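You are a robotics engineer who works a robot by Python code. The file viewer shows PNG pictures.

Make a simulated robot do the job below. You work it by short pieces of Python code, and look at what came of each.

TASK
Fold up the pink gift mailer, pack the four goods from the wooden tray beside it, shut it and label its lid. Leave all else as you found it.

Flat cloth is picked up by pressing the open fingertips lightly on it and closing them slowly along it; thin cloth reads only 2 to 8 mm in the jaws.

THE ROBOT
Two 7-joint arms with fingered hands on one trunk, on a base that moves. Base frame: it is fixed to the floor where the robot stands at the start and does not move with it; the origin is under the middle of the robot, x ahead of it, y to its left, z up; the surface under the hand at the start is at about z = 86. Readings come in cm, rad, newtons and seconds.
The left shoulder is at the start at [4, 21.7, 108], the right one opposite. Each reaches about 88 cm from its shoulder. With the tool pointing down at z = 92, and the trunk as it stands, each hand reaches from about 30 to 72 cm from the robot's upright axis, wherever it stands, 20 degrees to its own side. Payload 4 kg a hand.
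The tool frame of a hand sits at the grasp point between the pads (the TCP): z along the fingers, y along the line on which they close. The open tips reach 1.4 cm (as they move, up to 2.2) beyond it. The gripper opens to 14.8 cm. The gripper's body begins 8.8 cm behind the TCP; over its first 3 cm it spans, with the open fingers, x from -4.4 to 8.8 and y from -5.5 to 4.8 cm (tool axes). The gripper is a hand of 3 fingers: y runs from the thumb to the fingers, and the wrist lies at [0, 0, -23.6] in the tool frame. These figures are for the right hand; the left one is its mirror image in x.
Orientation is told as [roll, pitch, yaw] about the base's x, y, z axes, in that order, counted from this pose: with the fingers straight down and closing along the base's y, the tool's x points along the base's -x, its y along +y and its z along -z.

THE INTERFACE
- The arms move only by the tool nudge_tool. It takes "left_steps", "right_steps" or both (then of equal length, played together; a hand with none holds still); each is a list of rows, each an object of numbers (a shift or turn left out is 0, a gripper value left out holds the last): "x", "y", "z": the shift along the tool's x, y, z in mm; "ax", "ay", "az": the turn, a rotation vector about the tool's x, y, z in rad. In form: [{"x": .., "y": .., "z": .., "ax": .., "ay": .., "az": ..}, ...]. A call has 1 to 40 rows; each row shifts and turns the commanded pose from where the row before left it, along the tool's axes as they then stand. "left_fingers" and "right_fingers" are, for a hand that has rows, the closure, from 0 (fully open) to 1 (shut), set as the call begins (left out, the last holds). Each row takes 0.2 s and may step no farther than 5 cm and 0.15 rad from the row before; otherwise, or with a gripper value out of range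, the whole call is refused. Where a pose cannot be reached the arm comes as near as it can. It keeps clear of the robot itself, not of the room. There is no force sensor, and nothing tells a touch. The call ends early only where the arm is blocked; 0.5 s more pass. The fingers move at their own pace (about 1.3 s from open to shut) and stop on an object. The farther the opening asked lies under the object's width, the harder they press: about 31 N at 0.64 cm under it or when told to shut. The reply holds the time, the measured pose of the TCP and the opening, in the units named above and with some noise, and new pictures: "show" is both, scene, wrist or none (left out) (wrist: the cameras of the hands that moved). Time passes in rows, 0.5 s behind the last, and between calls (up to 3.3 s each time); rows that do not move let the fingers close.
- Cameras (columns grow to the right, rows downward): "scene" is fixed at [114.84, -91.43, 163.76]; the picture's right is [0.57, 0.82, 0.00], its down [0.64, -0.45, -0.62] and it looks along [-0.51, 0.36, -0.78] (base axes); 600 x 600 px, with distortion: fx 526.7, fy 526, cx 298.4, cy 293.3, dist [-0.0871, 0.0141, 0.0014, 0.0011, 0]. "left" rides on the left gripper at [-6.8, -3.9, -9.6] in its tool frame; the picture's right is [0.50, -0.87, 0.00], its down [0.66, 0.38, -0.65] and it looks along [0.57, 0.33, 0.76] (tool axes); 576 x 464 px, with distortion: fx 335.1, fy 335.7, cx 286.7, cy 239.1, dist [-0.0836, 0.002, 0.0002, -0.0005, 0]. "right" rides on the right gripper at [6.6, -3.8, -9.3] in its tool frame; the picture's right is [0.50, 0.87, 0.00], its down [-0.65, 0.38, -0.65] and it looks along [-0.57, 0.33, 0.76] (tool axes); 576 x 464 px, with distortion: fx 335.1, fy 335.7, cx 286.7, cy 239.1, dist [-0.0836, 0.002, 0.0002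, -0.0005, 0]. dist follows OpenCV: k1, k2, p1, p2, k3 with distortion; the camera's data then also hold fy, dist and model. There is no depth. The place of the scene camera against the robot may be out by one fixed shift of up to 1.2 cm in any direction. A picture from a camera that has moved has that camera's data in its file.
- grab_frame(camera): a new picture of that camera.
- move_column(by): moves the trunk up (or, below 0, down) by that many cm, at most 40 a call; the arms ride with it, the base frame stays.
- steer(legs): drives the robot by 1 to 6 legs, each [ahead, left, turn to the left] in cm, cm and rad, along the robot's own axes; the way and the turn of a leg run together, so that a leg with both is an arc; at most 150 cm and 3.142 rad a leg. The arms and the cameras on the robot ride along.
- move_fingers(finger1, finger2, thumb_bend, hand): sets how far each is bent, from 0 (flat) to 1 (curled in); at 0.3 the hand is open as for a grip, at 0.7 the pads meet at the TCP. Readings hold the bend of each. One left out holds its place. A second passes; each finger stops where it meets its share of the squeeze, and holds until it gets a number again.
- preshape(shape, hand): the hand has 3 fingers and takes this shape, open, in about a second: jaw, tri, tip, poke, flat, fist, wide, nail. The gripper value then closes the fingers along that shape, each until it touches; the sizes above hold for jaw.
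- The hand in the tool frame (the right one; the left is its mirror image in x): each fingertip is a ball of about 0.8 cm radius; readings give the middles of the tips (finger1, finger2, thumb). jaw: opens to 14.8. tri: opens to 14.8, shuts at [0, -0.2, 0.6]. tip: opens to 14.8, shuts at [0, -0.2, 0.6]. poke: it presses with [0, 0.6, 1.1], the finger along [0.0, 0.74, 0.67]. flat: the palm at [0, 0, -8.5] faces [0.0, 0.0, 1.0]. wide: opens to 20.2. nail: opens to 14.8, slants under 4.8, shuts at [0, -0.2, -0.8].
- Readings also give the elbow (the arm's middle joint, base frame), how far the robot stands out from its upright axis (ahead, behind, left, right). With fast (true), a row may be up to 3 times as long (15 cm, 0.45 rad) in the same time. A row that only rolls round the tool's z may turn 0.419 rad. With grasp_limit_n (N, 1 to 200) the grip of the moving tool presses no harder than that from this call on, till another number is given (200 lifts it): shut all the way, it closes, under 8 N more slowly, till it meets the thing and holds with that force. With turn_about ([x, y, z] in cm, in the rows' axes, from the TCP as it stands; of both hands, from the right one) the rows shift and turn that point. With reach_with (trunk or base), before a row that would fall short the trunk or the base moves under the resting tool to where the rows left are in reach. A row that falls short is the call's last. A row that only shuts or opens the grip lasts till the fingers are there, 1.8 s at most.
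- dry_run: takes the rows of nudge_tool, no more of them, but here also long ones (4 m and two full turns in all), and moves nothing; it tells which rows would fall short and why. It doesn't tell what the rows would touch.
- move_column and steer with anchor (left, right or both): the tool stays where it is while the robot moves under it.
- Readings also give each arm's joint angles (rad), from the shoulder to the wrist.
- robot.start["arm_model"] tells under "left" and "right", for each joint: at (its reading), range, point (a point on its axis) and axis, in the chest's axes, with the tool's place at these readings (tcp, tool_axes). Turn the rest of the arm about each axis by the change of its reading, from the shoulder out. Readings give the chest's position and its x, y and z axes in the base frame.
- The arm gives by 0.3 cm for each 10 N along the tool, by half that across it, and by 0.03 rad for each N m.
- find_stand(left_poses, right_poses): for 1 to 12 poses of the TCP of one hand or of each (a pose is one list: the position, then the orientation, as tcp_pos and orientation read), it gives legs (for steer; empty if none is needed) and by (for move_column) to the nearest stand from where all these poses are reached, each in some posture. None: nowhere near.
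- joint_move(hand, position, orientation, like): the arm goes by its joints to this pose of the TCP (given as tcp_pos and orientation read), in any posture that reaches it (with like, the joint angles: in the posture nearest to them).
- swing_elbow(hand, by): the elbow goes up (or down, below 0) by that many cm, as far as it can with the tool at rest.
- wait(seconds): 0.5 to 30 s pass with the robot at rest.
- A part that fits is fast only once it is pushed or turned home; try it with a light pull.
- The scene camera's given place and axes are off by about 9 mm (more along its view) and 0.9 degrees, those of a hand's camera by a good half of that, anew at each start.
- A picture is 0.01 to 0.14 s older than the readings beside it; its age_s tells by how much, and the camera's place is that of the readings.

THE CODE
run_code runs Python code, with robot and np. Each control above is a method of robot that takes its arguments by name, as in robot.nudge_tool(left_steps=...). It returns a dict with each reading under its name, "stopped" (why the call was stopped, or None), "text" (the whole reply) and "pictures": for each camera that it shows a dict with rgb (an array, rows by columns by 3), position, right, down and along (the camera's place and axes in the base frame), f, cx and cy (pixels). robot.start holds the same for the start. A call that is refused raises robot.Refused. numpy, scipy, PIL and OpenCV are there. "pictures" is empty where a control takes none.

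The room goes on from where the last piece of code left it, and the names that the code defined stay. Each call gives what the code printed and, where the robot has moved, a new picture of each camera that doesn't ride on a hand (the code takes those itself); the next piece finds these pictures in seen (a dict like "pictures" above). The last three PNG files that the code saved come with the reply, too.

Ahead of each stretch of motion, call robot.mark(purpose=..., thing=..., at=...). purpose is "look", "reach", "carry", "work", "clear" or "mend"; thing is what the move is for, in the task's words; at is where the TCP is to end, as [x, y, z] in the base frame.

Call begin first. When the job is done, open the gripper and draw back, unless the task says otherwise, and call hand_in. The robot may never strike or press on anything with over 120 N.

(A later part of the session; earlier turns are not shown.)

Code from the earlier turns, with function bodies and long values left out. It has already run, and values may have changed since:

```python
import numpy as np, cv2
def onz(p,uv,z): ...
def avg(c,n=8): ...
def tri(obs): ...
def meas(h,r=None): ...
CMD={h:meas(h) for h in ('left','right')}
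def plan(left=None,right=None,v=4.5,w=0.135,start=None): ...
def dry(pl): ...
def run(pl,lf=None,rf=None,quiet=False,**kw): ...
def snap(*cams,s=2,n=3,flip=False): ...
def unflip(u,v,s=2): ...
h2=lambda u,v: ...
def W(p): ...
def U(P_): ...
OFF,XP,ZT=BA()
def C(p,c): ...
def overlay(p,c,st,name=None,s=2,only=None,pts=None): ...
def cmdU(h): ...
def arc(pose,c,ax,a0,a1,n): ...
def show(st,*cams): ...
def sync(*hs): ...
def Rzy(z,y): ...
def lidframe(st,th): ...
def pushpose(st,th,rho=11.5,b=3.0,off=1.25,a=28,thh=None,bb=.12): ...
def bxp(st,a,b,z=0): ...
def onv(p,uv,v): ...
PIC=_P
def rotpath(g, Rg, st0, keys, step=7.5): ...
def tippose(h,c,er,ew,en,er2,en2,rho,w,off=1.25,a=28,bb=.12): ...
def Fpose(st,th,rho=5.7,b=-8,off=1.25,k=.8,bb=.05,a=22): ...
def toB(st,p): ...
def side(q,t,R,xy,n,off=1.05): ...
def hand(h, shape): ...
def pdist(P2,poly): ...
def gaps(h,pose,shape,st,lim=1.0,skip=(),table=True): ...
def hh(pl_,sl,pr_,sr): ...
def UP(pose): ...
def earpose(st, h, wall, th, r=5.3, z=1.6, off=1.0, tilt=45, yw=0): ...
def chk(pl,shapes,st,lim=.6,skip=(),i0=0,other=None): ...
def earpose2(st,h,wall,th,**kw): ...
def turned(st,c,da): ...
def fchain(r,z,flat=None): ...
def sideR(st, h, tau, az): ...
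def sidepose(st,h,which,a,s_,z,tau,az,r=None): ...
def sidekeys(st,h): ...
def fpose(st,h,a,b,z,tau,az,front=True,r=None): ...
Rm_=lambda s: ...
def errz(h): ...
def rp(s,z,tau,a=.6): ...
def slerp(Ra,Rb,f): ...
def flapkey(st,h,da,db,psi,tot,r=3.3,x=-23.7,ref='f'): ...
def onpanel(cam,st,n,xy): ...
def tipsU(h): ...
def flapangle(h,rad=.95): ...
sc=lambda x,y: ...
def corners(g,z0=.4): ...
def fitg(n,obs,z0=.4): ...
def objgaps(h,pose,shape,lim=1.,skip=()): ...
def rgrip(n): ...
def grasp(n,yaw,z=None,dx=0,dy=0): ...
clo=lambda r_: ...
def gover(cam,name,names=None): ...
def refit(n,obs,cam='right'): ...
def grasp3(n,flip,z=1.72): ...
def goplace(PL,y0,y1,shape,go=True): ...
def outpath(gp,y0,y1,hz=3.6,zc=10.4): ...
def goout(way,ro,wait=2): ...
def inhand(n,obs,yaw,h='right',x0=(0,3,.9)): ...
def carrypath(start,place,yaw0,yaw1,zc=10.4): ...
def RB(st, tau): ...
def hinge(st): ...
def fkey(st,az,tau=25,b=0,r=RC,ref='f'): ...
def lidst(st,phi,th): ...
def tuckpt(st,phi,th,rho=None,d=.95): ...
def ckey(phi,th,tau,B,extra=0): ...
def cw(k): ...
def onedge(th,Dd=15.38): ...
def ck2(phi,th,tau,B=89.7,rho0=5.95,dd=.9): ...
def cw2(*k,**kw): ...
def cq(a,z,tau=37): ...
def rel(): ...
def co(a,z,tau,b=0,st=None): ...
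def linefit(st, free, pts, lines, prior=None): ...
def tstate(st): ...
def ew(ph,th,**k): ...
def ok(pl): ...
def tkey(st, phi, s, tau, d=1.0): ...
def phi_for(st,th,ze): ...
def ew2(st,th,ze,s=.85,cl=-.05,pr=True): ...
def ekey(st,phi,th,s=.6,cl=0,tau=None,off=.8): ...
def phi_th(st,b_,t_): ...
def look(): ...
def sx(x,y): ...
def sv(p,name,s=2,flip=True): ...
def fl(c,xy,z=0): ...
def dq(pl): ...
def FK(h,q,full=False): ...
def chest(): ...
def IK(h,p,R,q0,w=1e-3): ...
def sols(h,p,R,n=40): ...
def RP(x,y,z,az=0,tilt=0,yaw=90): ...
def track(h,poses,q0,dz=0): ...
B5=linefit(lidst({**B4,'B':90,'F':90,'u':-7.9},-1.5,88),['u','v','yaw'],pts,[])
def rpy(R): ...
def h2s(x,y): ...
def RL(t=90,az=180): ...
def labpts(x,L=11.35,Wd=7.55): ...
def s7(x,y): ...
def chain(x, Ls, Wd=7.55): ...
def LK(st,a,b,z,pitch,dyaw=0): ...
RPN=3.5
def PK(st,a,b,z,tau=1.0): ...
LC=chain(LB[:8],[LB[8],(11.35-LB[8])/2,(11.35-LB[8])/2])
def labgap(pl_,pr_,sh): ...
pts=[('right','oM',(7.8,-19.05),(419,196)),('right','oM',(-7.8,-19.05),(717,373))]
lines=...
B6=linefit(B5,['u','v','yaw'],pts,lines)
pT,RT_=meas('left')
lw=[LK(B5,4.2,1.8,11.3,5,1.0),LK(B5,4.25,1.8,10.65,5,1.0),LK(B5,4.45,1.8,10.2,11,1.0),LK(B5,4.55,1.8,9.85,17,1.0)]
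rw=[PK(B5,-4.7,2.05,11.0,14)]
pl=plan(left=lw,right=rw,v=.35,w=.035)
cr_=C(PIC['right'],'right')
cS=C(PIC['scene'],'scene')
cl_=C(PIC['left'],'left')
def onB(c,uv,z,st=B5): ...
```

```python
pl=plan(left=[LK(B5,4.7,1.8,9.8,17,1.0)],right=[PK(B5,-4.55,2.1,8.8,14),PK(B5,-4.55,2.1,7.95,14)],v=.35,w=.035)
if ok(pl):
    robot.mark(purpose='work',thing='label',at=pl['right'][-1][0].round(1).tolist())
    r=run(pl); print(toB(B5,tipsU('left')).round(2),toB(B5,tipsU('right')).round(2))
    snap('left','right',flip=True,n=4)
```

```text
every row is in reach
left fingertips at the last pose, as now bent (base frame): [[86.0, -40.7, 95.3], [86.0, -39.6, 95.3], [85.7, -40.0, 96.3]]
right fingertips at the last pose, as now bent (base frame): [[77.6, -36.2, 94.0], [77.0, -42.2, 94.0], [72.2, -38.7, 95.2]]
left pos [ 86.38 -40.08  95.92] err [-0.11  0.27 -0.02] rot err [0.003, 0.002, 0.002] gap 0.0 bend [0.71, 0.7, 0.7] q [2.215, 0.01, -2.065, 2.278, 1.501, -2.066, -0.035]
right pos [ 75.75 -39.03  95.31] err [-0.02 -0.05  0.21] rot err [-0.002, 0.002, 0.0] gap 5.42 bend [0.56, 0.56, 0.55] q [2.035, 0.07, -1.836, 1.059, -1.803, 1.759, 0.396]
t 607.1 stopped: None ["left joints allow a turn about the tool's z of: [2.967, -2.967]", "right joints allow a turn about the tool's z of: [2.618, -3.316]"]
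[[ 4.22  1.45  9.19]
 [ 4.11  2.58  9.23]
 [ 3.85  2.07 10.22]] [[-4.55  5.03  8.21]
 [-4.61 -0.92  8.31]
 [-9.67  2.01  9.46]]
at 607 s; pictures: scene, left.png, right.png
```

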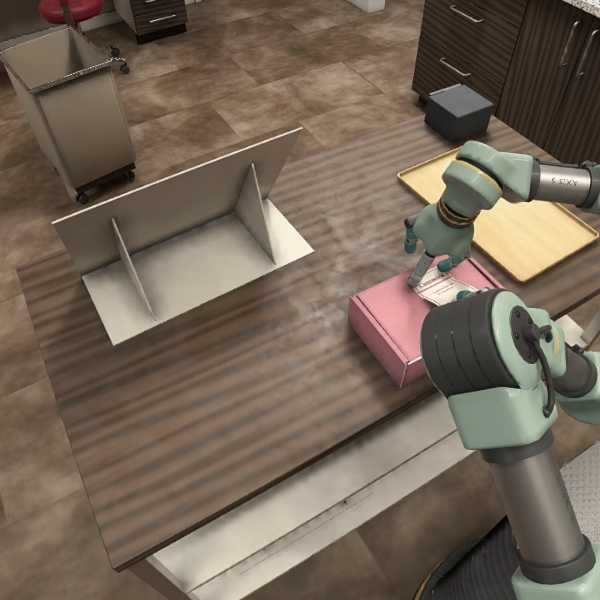

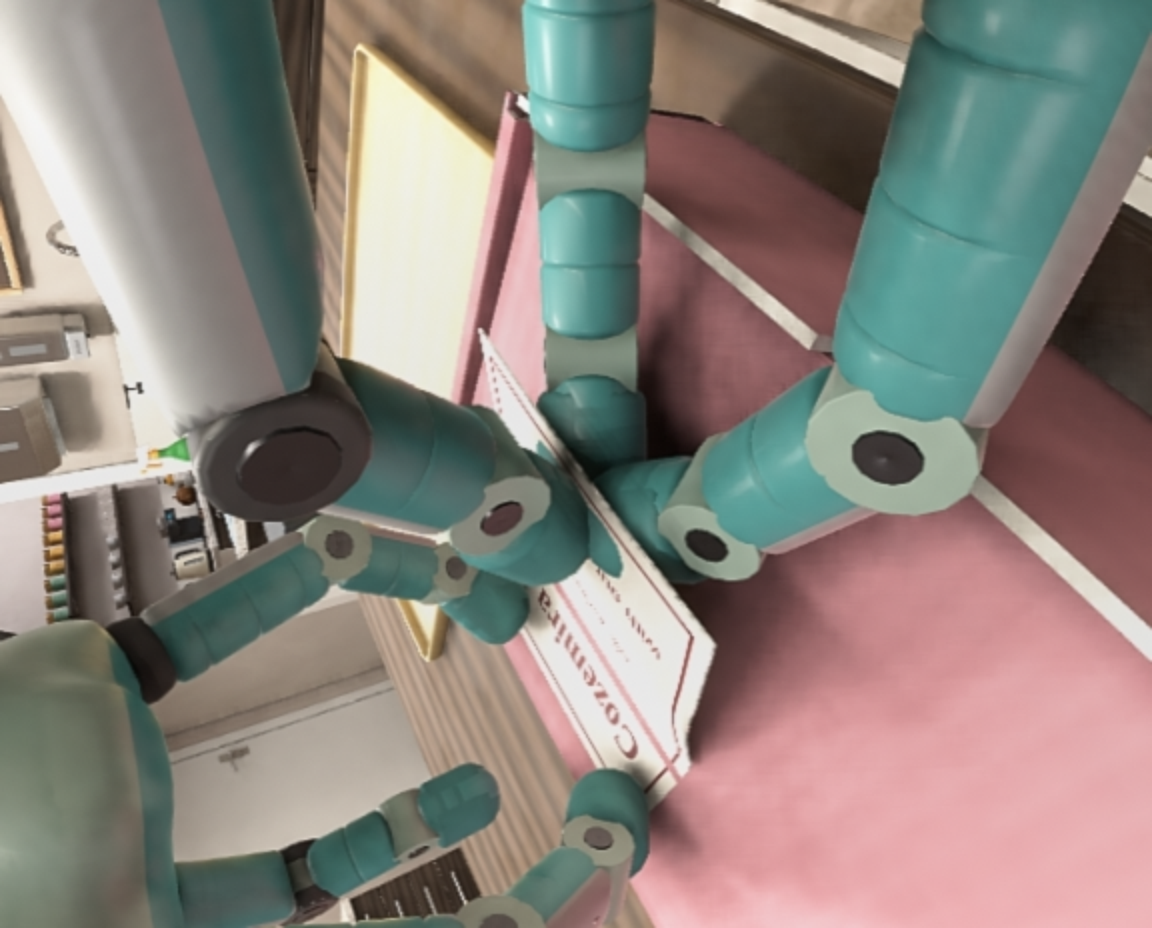

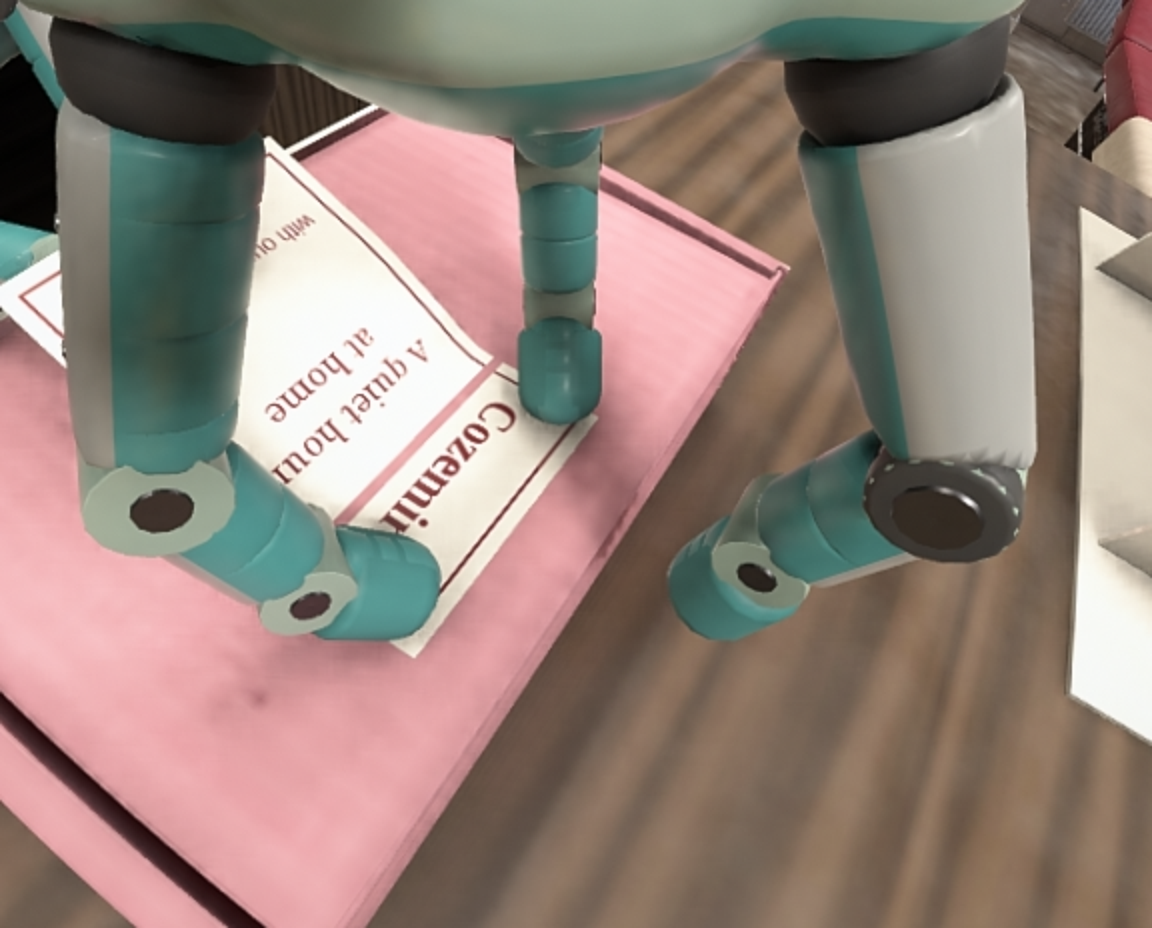

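```python
lw1=[LK(B5,4.7,1.8,10.1,17,1.0),LK(B5,4.7,1.8,10.25,17,1.0)]
p1=plan(left=lw1,v=.12,w=.035)
p2=plan(left=[LK(B5,8.3,1.8,11.1,17,1.0),LK(B5,8.6,1.0,14,17,1.0)],v=.7,w=.05,start={'left':p1['left'][-1]})
p3=plan(left=[RP(48,6,25,0,72)],v=2.2,w=.1,start={'left':p2['left'][-1]})
pl={'left':p1['left']+p2['left']+p3['left']}; print(len(pl['left']))
print([min(gaps('left',UP(p),(2.0,)*3,B5,lim=3).values(),default=9) for p in pl['left'][:12]])
print(min(hh(UP(a),(2,)*3,cmdU('right'),(RPN,)*3)[0] for a in pl['left']))
if ok(pl):
    robot.mark(purpose='clear',thing='label',at=pl['left'][-1][0].round(1).tolist())
    r=run(pl,lf=clo(2.0)); print(toB(B5,tipsU('right')).round(2))
    snap('scene','left','right',flip=True,n=4)
```

```text
23
[0.29, 0.4, 0.51, 0.62, 0.68, 0.71, 0.81, 0.91, 1.03, 1.16, 1.54, 2.19]
4.68
every row is in reach
left fingertips at the last pose, as now bent (base frame): [[88.4, -47.4, 110.5], [88.4, -46.2, 110.5], [88.0, -46.7, 111.5]]
left pos [ 88.75 -46.76 110.99] err [-0.09  0.27 -0.15] rot err [-0.0, 0.005, -0.001] gap 2.32 bend [0.63, 0.64, 0.64] q [2.443, 0.38, -1.752, 2.323, 1.705, -1.934, -0.545]
right pos [ 75.78 -39.    95.33] err [ 0.01 -0.02  0.23] rot err [0.0, 0.001, -0.002] gap 5.52 bend [0.55, 0.56, 0.55] q [2.035, 0.068, -1.838, 1.052, -1.803, 1.765, 0.391]
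t 614.0 stopped: None ["left joints allow a turn about the tool's z of: [2.443, -3.491]"]
[[-4.5   5.1   8.22]
 [-4.43 -0.88  8.32]
 [-9.64  2.05  9.48]]
at 614 s; pictures: scene, scene.png, left.png, right.png
```

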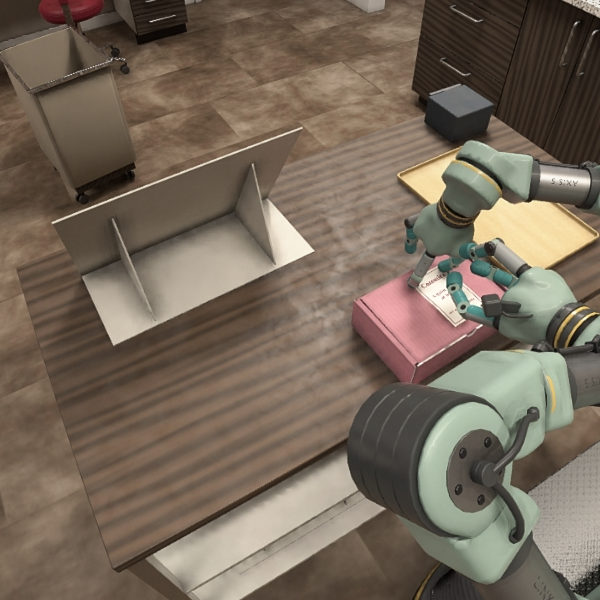

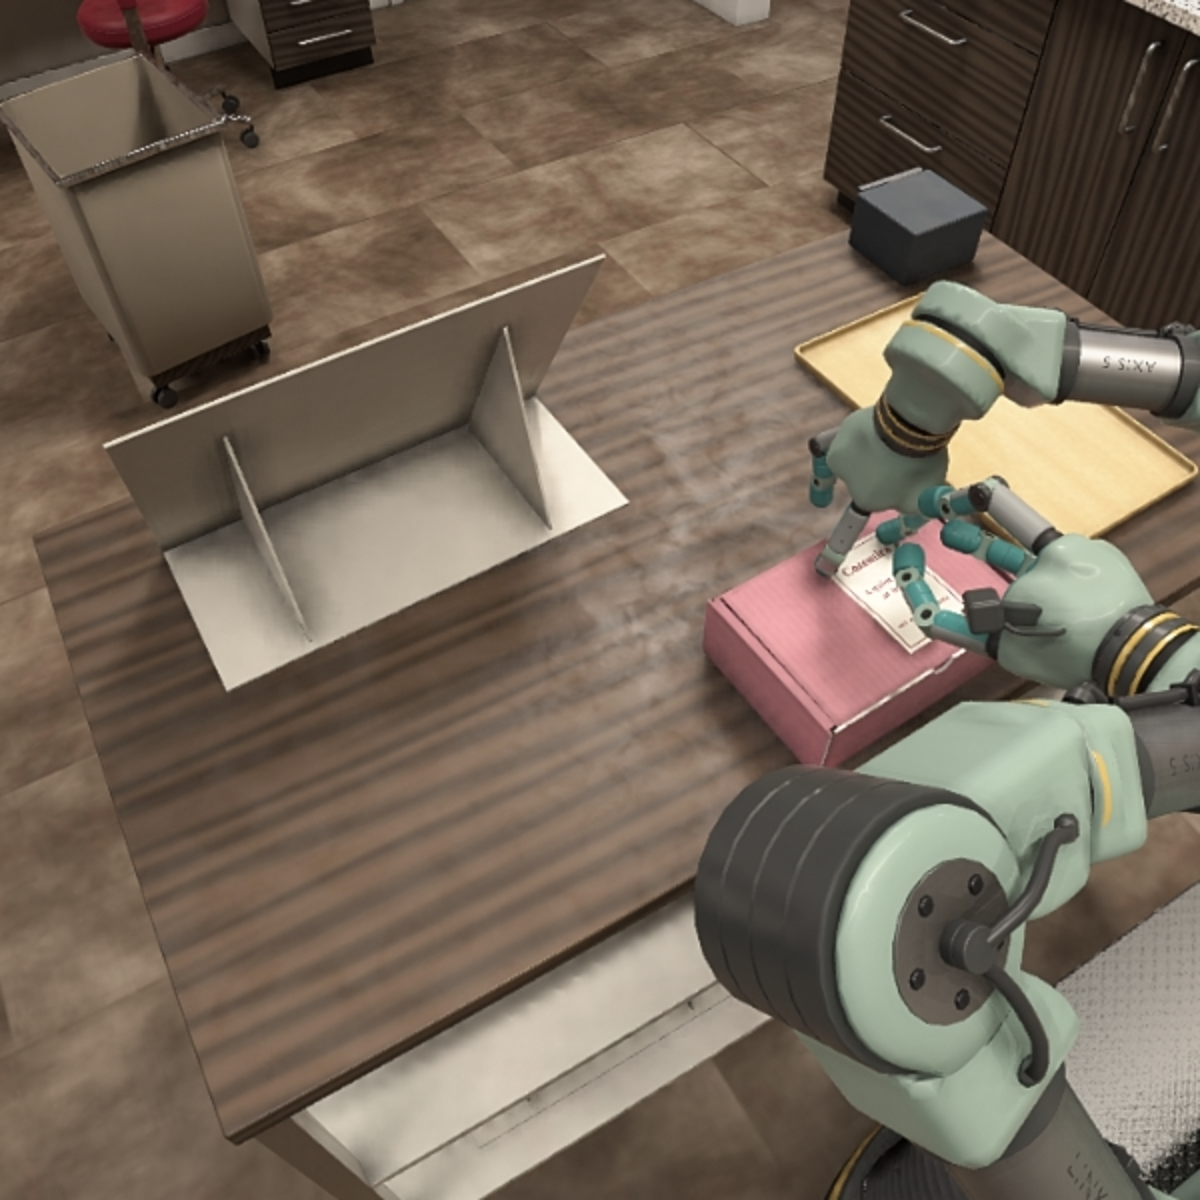

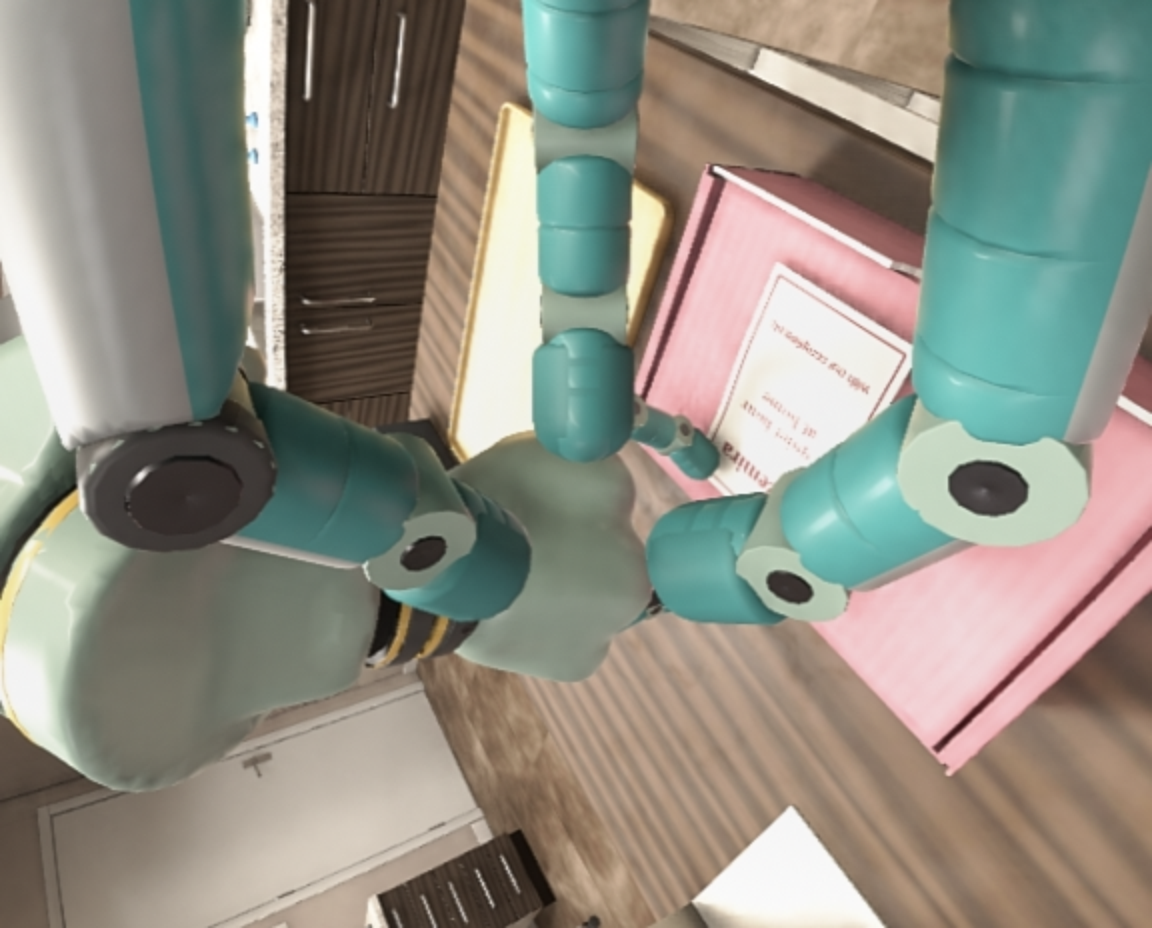

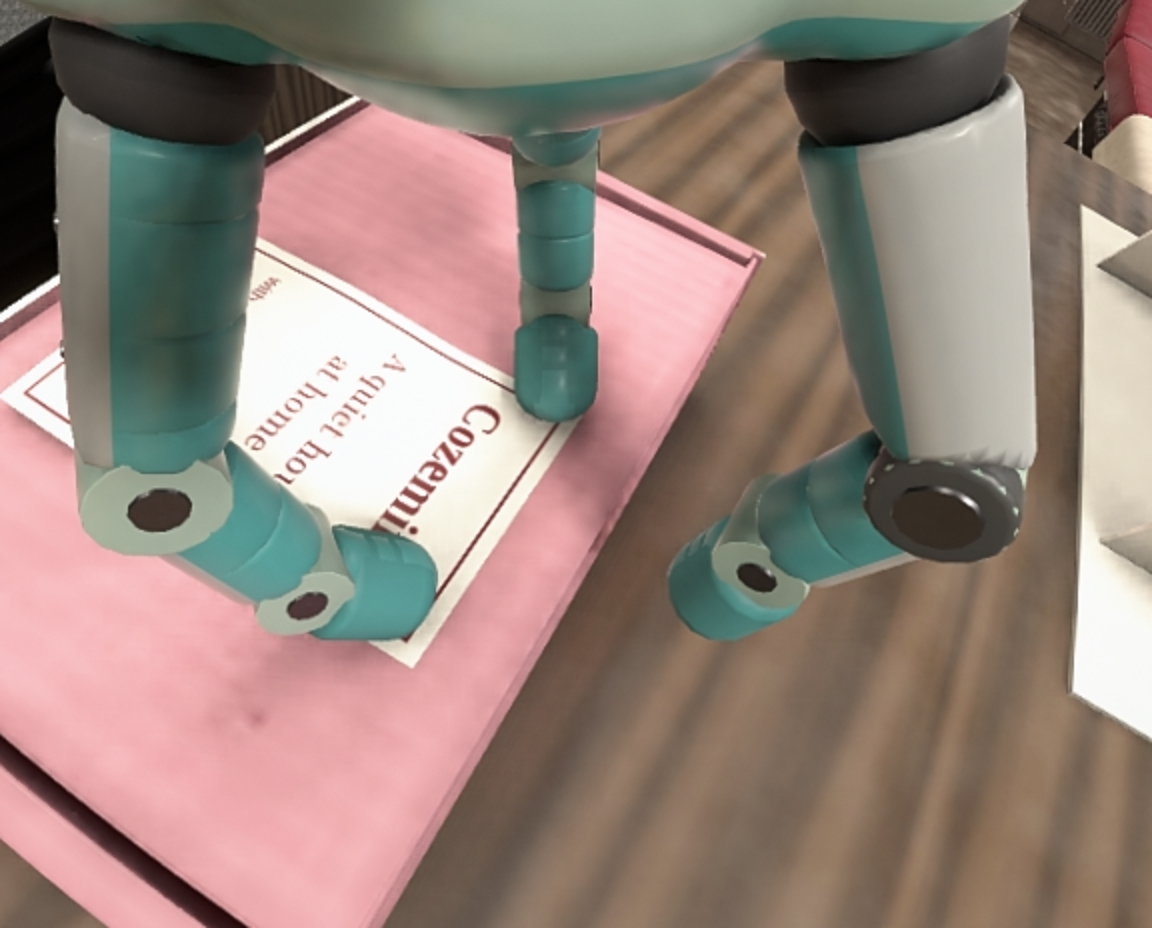

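```python
pts=[('right','oM',(-7.8,-19.05),(767,256)),('left','oM',(-7.8,-19.05),(951,773)),('left','oP',(7.8,19.05),(707,164)),('scene','oM',(-7.8,-19.05),(707,602)),('scene','oM',(7.8,-19.05),(831,734))]
lines=[('right','lid',(-14.8,10.75),(-29.75,10.75),[(5,737),(130,831),(245,922)]),('right','lid',(-14.8,10.75),(-14.8,-10.75),[(690,392),(560,608),(378,920)])]
B7=linefit(B5,['u','v','yaw'],pts,lines)
cr_=C(PIC['right'],'right'); cS=C(PIC['scene'],'scene'); cl_=C(PIC['left'],'left')
for n,xy,z in [('far P',(413,668),7.3),('near P',(0,397),7.05),('M edge',(262,239),7.1),('M edge',(510,377),7.25),('far edge',(578,428),7.3),('lid P',(130,831),7.25),('lid M back',(748,267),7.33)]: print('right',n,onB(cr_,unflip(*xy),z,B7))
for n,xy,z in [('near P',(777,263),7.05),('P edge',(712,430),7.2),('near edge',(910,346),7.05),('lid M back',(935,752),7.33),('F top',(800,212),7.3)]: print('left',n,onB(cl_,unflip(*xy),z,B7))
for n,xy,z in [('near M',(910,654),7.05),('M edge',(835,580),7.25)]: print('scene',n,onB(cS,h2(*xy),z,B7))
print(U(bxp(B7,7.8,-11.9,0)*0+W(bxp(B7,7.8,-11.9,0))).round(2))
show(B7,'left','right')
```

```text
code186:14: RuntimeWarning: invalid value encountered in divide
  uv=np.array(h2(*xy) if c=='scene' else unflip(*xy)); i=min(np.linalg.norm(P_-uv,axis=1).argmin(),39); t=P_[i+1]-P_[i]; t/=np.linalg.norm(t)
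{'u': (-8.46, 0.05), 'v': (-20.07, 0.05), 'yaw': (182.86, 0.3)}
res [ 0.5 -0.1  1.4 -0.4  0.9 -0.1  0.6 -1.  -0.  -0.2 -0.7  0.2 -0.7  1.3  0.   0.  -0.  -0.   0.1]
right far P [-5.75  5.85  7.3 ]
right near P [5.89 5.89 7.05]
right M edge [ 4.98 -1.86  7.1 ]
right M edge [-3.49 -1.72  7.25]
right far edge [-5.77 -1.31  7.3 ]
right lid P [-3.31 10.72  7.25]
right lid M back [ -7.47 -10.78   7.33]
left near P [5.49 5.96 7.05]
left P edge [-3.36  5.65  7.2 ]
left near edge [ 5.5  -1.22  7.05]
left lid M back [ -7.41 -10.98   7.33]
left F top [7.9  5.65 7.3 ]
scene near M [ 5.61 -1.5   7.05]
scene M edge [-3.55 -1.58  7.25]
[-16.85  -8.58   0.  ]
at 614 s; pictures: left.png, right.png
```

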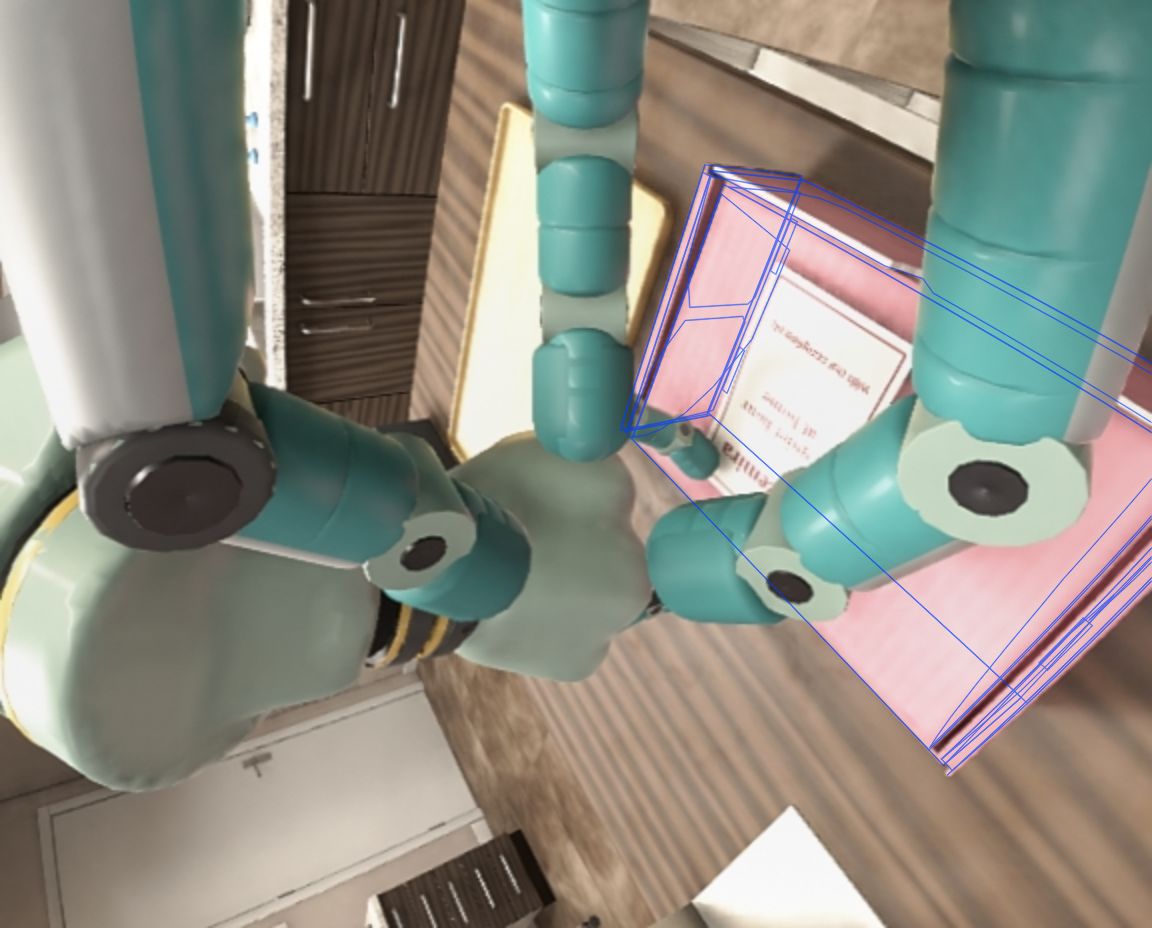

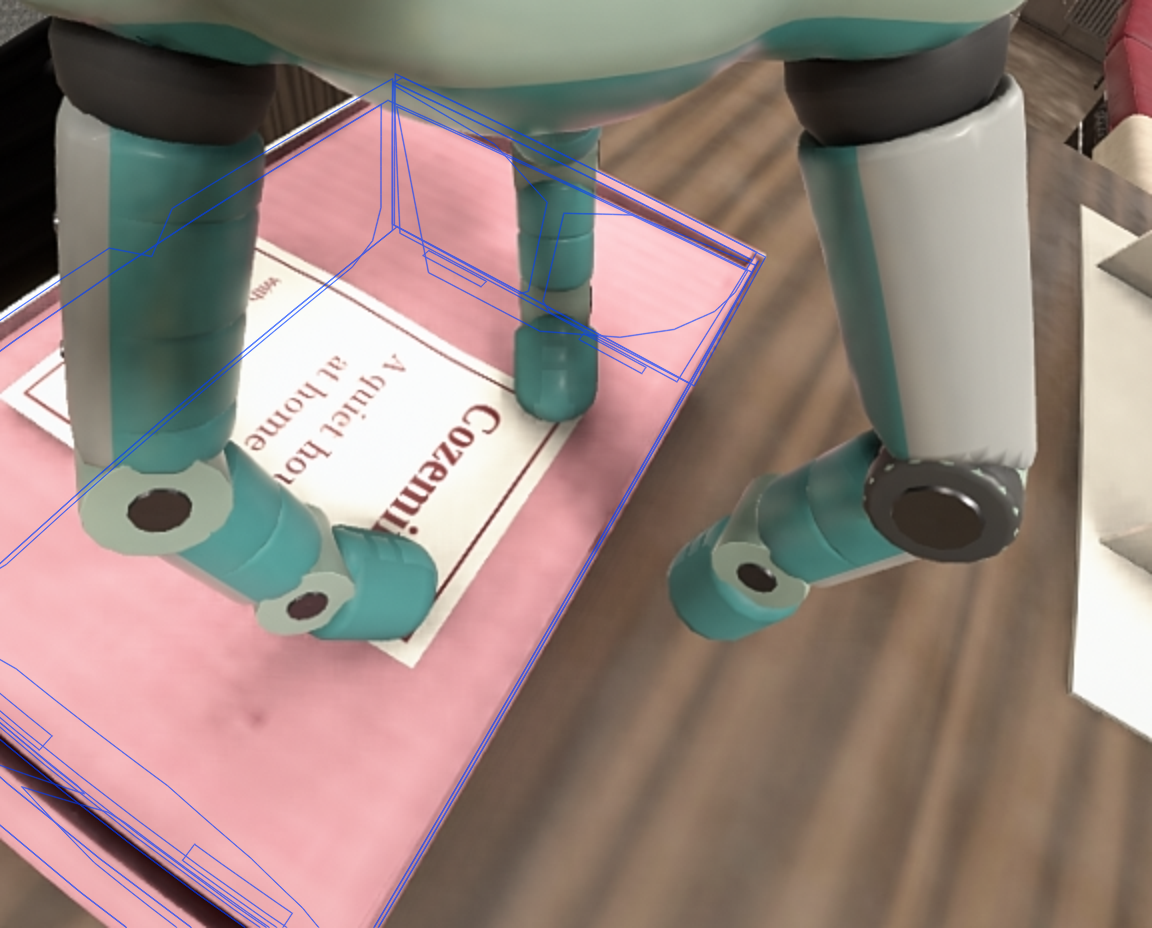

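```python
zt=lambda a:7.325-(a+7.65)*.033
rs=[]; cur=CMD['right']
def seg(ws,v,w=.08):
    global cur
    x=plan(right=ws,v=v,w=w,start={'right':cur})['right']; cur=x[-1]; return x
rs+=seg([(cur[0]+[0,0,1.5],cur[1])],.6)
rs+=seg([PK(B7,-1.5,2.07,9.3,3)],1.2)
for i,a in enumerate((-1.5,1.35,4.2)):
    if i: rs+=seg([PK(B7,a-2.85,2.07,zt(a)+1.9,2),PK(B7,a,2.07,zt(a)+1.9,2)],1.0)
    rs+=seg([PK(B7,a,2.07,zt(a)+.68,2)],.5); rs+=[cur]*2
ls=plan(left=[RP(51,18,29,0,70)],v=1.6,w=.1)['left']; ls+=[ls[-1]]*(len(rs)-len(ls))
pl={'left':ls,'right':rs}; print(len(rs),min(hh(UP(a),(8.2,)*3,UP(b),(RPN,)*3)[0] for a,b in list(zip(ls,rs))[3:]),min(hh(UP(a),(4,)*3,UP(b),(RPN,)*3)[0] for a,b in zip(ls,rs)))
idx=[i for i in range(2,len(rs)) if np.allclose(rs[i][0],rs[i-1][0]) and np.allclose(rs[i][0],rs[i-2][0])]; print(idx)
dry(pl)
```

```text
37 5.4 4.52
[14, 25, 36]
every row is in reach
left fingertips at the last pose, as now bent (base frame): [[84.1, -60.1, 113.9], [84.5, -56.7, 113.9], [83.3, -58.3, 116.7]]
right fingertips at the last pose, as now bent (base frame): [[86.6, -36.3, 93.6], [86.4, -42.3, 93.8], [81.2, -39.0, 93.8]]
at 614 s; pictures: scene
```

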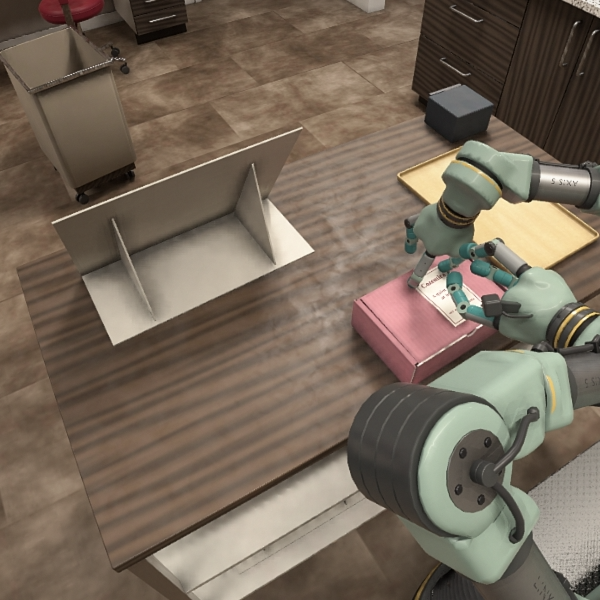

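```python
i0=0
for k,i1 in enumerate(idx):
    part={'right':rs[i0:i1-1]}
    if k==0: part['left']=ls[i0:i1-1]
    robot.mark(purpose='work',thing='label',at=rs[i1][0].round(1).tolist())
    r=run(part,lf=0.0 if k==0 else None); print(toB(B7,tipsU('right')).round(2).tolist()); i0=i1+1
    if r['stopped']: break
    PIC['right']=avg('right',3); sv(PIC['right'],'p%d.png'%k)
```

```text
left pos [ 84.56 -58.4  115.08] err [-0.01  0.24 -0.06] rot err [-0.0, -0.002, -0.003] gap 14.8 bend [0.3, 0.3, 0.3] q [2.36, 0.78, -1.614, 2.255, 1.672, -1.805, -1.08]
right pos [ 79.17 -39.1   94.82] err [ 0.13 -0.2   0.22] rot err [0.0, 0.0, -0.005] gap 5.44 bend [0.55, 0.56, 0.55] q [2.032, 0.04, -1.874, 0.953, -1.7, 1.944, 0.164]
t 617.2 stopped: None ["left joints allow a turn about the tool's z of: [1.92, -4.014]", "right joints allow a turn about the tool's z of: [2.967, -3.142]"]
[[-1.43, 4.97, 8.03], [-1.45, -1.04, 8.02], [-6.62, 1.86, 8.22]]
left pos [ 84.53 -58.61 114.98] err [-0.04  0.03 -0.16] rot err [-0.0, -0.002, -0.003] gap 14.8 bend [0.3, 0.3, 0.3] q [2.36, 0.782, -1.614, 2.257, 1.672, -1.805, -1.082]
right pos [ 81.92 -39.22  94.77] err [ 0.03 -0.2   0.26] rot err [-0.001, -0.003, -0.003] gap 5.52 bend [0.56, 0.55, 0.55] q [2.051, 0.106, -1.836, 1.138, -1.696, 1.911, 0.297]
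t 619.6 stopped: None ["right joints allow a turn about the tool's z of: [2.793, -3.142]"]
[[1.45, 4.85, 8.08], [1.35, -1.25, 8.04], [-3.87, 1.85, 8.16]]
left pos [ 84.54 -58.58 114.99] err [-0.03  0.06 -0.15] rot err [-0.0, -0.002, -0.003] gap 14.8 bend [0.3, 0.3, 0.3] q [2.36, 0.782, -1.614, 2.257, 1.672, -1.805, -1.082]
right pos [ 84.81 -39.31  94.56] err [ 0.07 -0.17  0.15] rot err [-0.005, -0.004, -0.002] gap 5.56 bend [0.55, 0.56, 0.55] q [2.065, 0.166, -1.801, 1.306, -1.695, 1.881, 0.422]
t 622.1 stopped: None ["right joints allow a turn about the tool's z of: [2.618, -3.316]"]
[[4.44, 4.96, 7.82], [4.24, -1.15, 7.9], [-0.88, 1.96, 7.98]]
at 622 s; pictures: scene, p0.png, p1.png, p2.png
```

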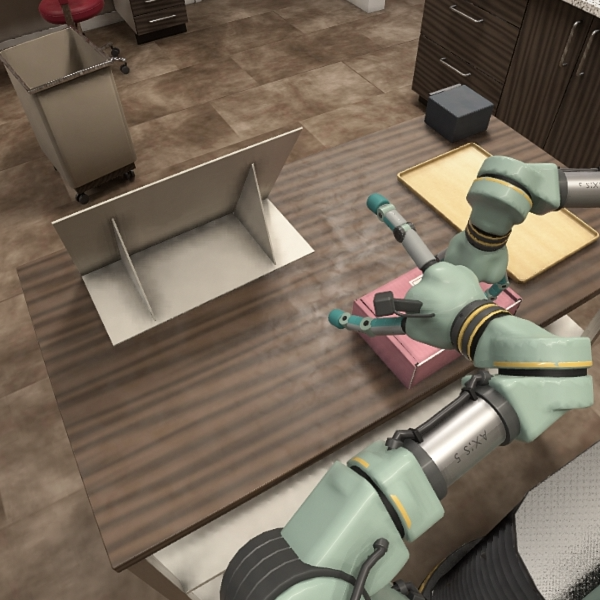

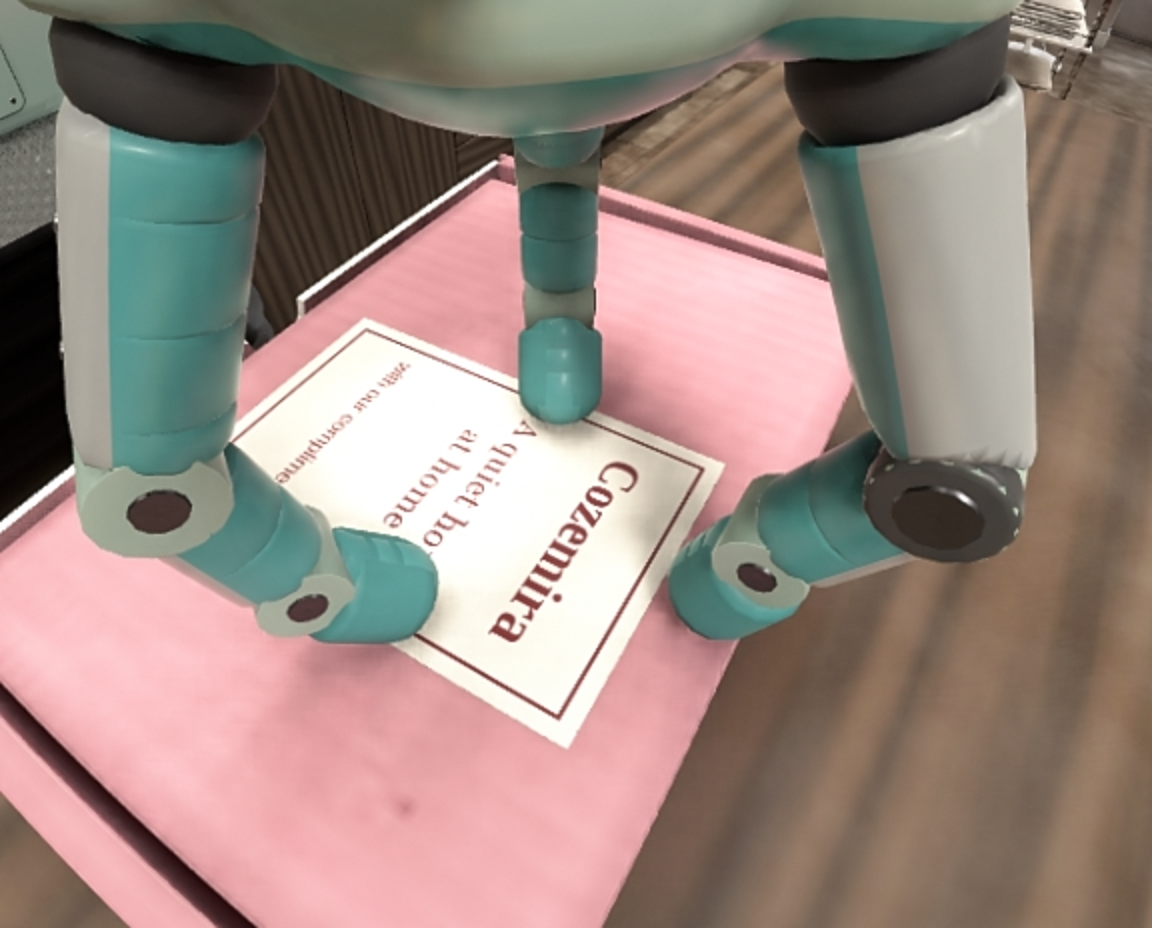

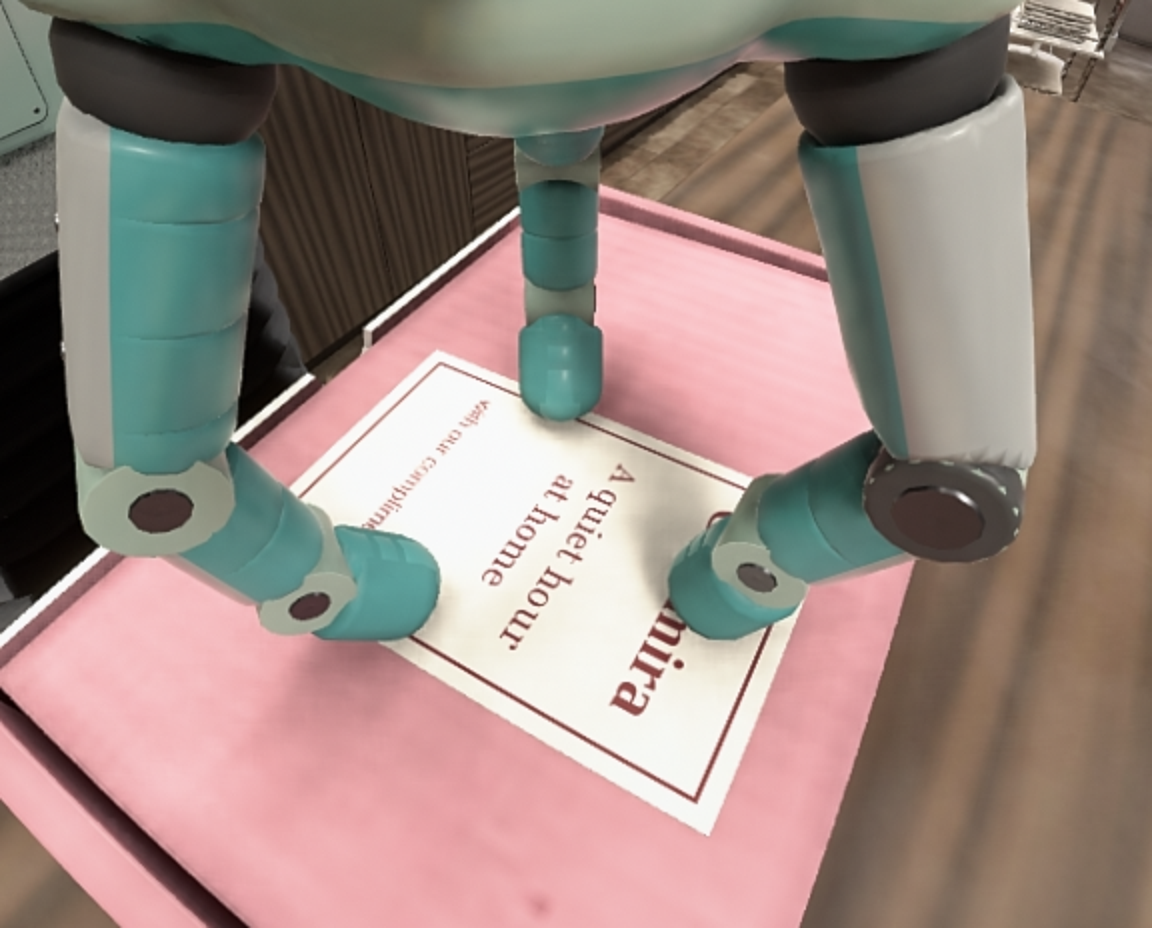

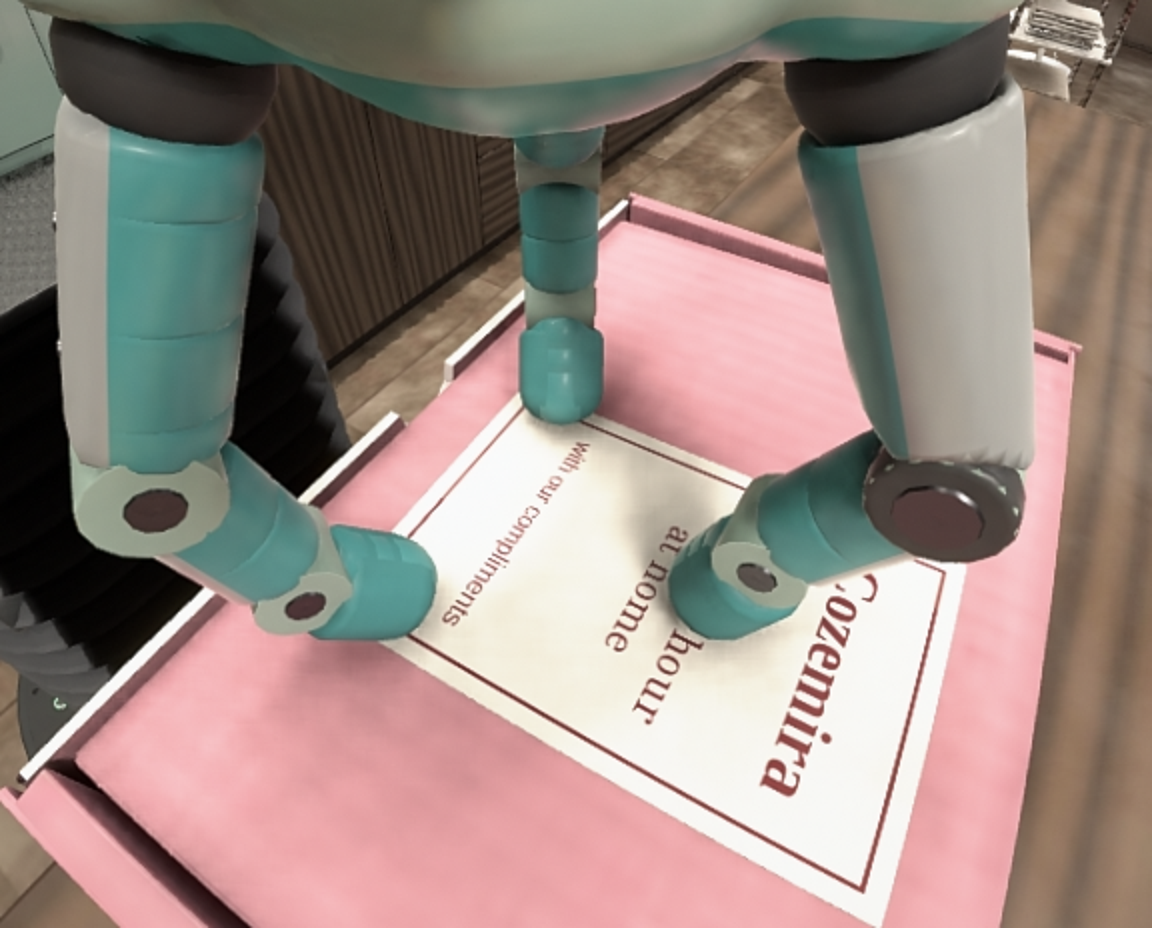

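```python
p1=plan(right=[(CMD['right'][0]+[0,0,3],CMD['right'][1])],v=1.2)
robot.mark(purpose='clear',thing='pink gift mailer',at=RP(53,-17,25)[0].round(1).tolist())
p2=plan(right=[RP(53,-17,25,0,8)],v=2.5,w=.1,start={'right':p1['right'][-1]})
pl={'right':p1['right']+p2['right']}
if ok(pl):
    r=run(p1); r=run(p2,rf=0.0)
    snap('scene','left','right',flip=True,n=5)
```

```text
every row is in reach
right fingertips at the last pose, as now bent (base frame): [[88.4, -20.8, 110.3], [87.7, -26.8, 110.3], [82.9, -23.3, 110.9]]
left pos [ 84.5  -58.59 114.97] err [-0.07  0.05 -0.17] rot err [-0.0, -0.002, -0.003] gap 14.8 bend [0.3, 0.3, 0.3] q [2.36, 0.782, -1.614, 2.257, 1.674, -1.805, -1.082]
right pos [ 84.74 -39.16  97.36] err [ 0.   -0.02 -0.05] rot err [-0.002, -0.004, -0.003] gap 5.47 bend [0.56, 0.55, 0.55] q [2.114, 0.15, -1.808, 1.25, -1.676, 1.937, 0.358]
t 624.1 stopped: None ["right joints allow a turn about the tool's z of: [2.618, -3.316]"]
left pos [ 84.52 -58.53 115.02] err [-0.05  0.11 -0.12] rot err [-0.0, -0.002, -0.003] gap 14.8 bend [0.3, 0.3, 0.3] q [2.36, 0.782, -1.614, 2.257, 1.672, -1.805, -1.082]
right pos [ 86.34 -23.55 111.07] err [-0.03  0.08 -0.07] rot err [-0.002, -0.005, 0.0] gap 14.78 bend [0.3, 0.3, 0.3] q [2.403, 0.391, -1.957, 1.178, -1.705, 2.161, -0.037]
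t 626.5 stopped: None ["right joints allow a turn about the tool's z of: [3.142, -2.967]"]
at 626 s; pictures: scene, scene.png, left.png, right.png
```

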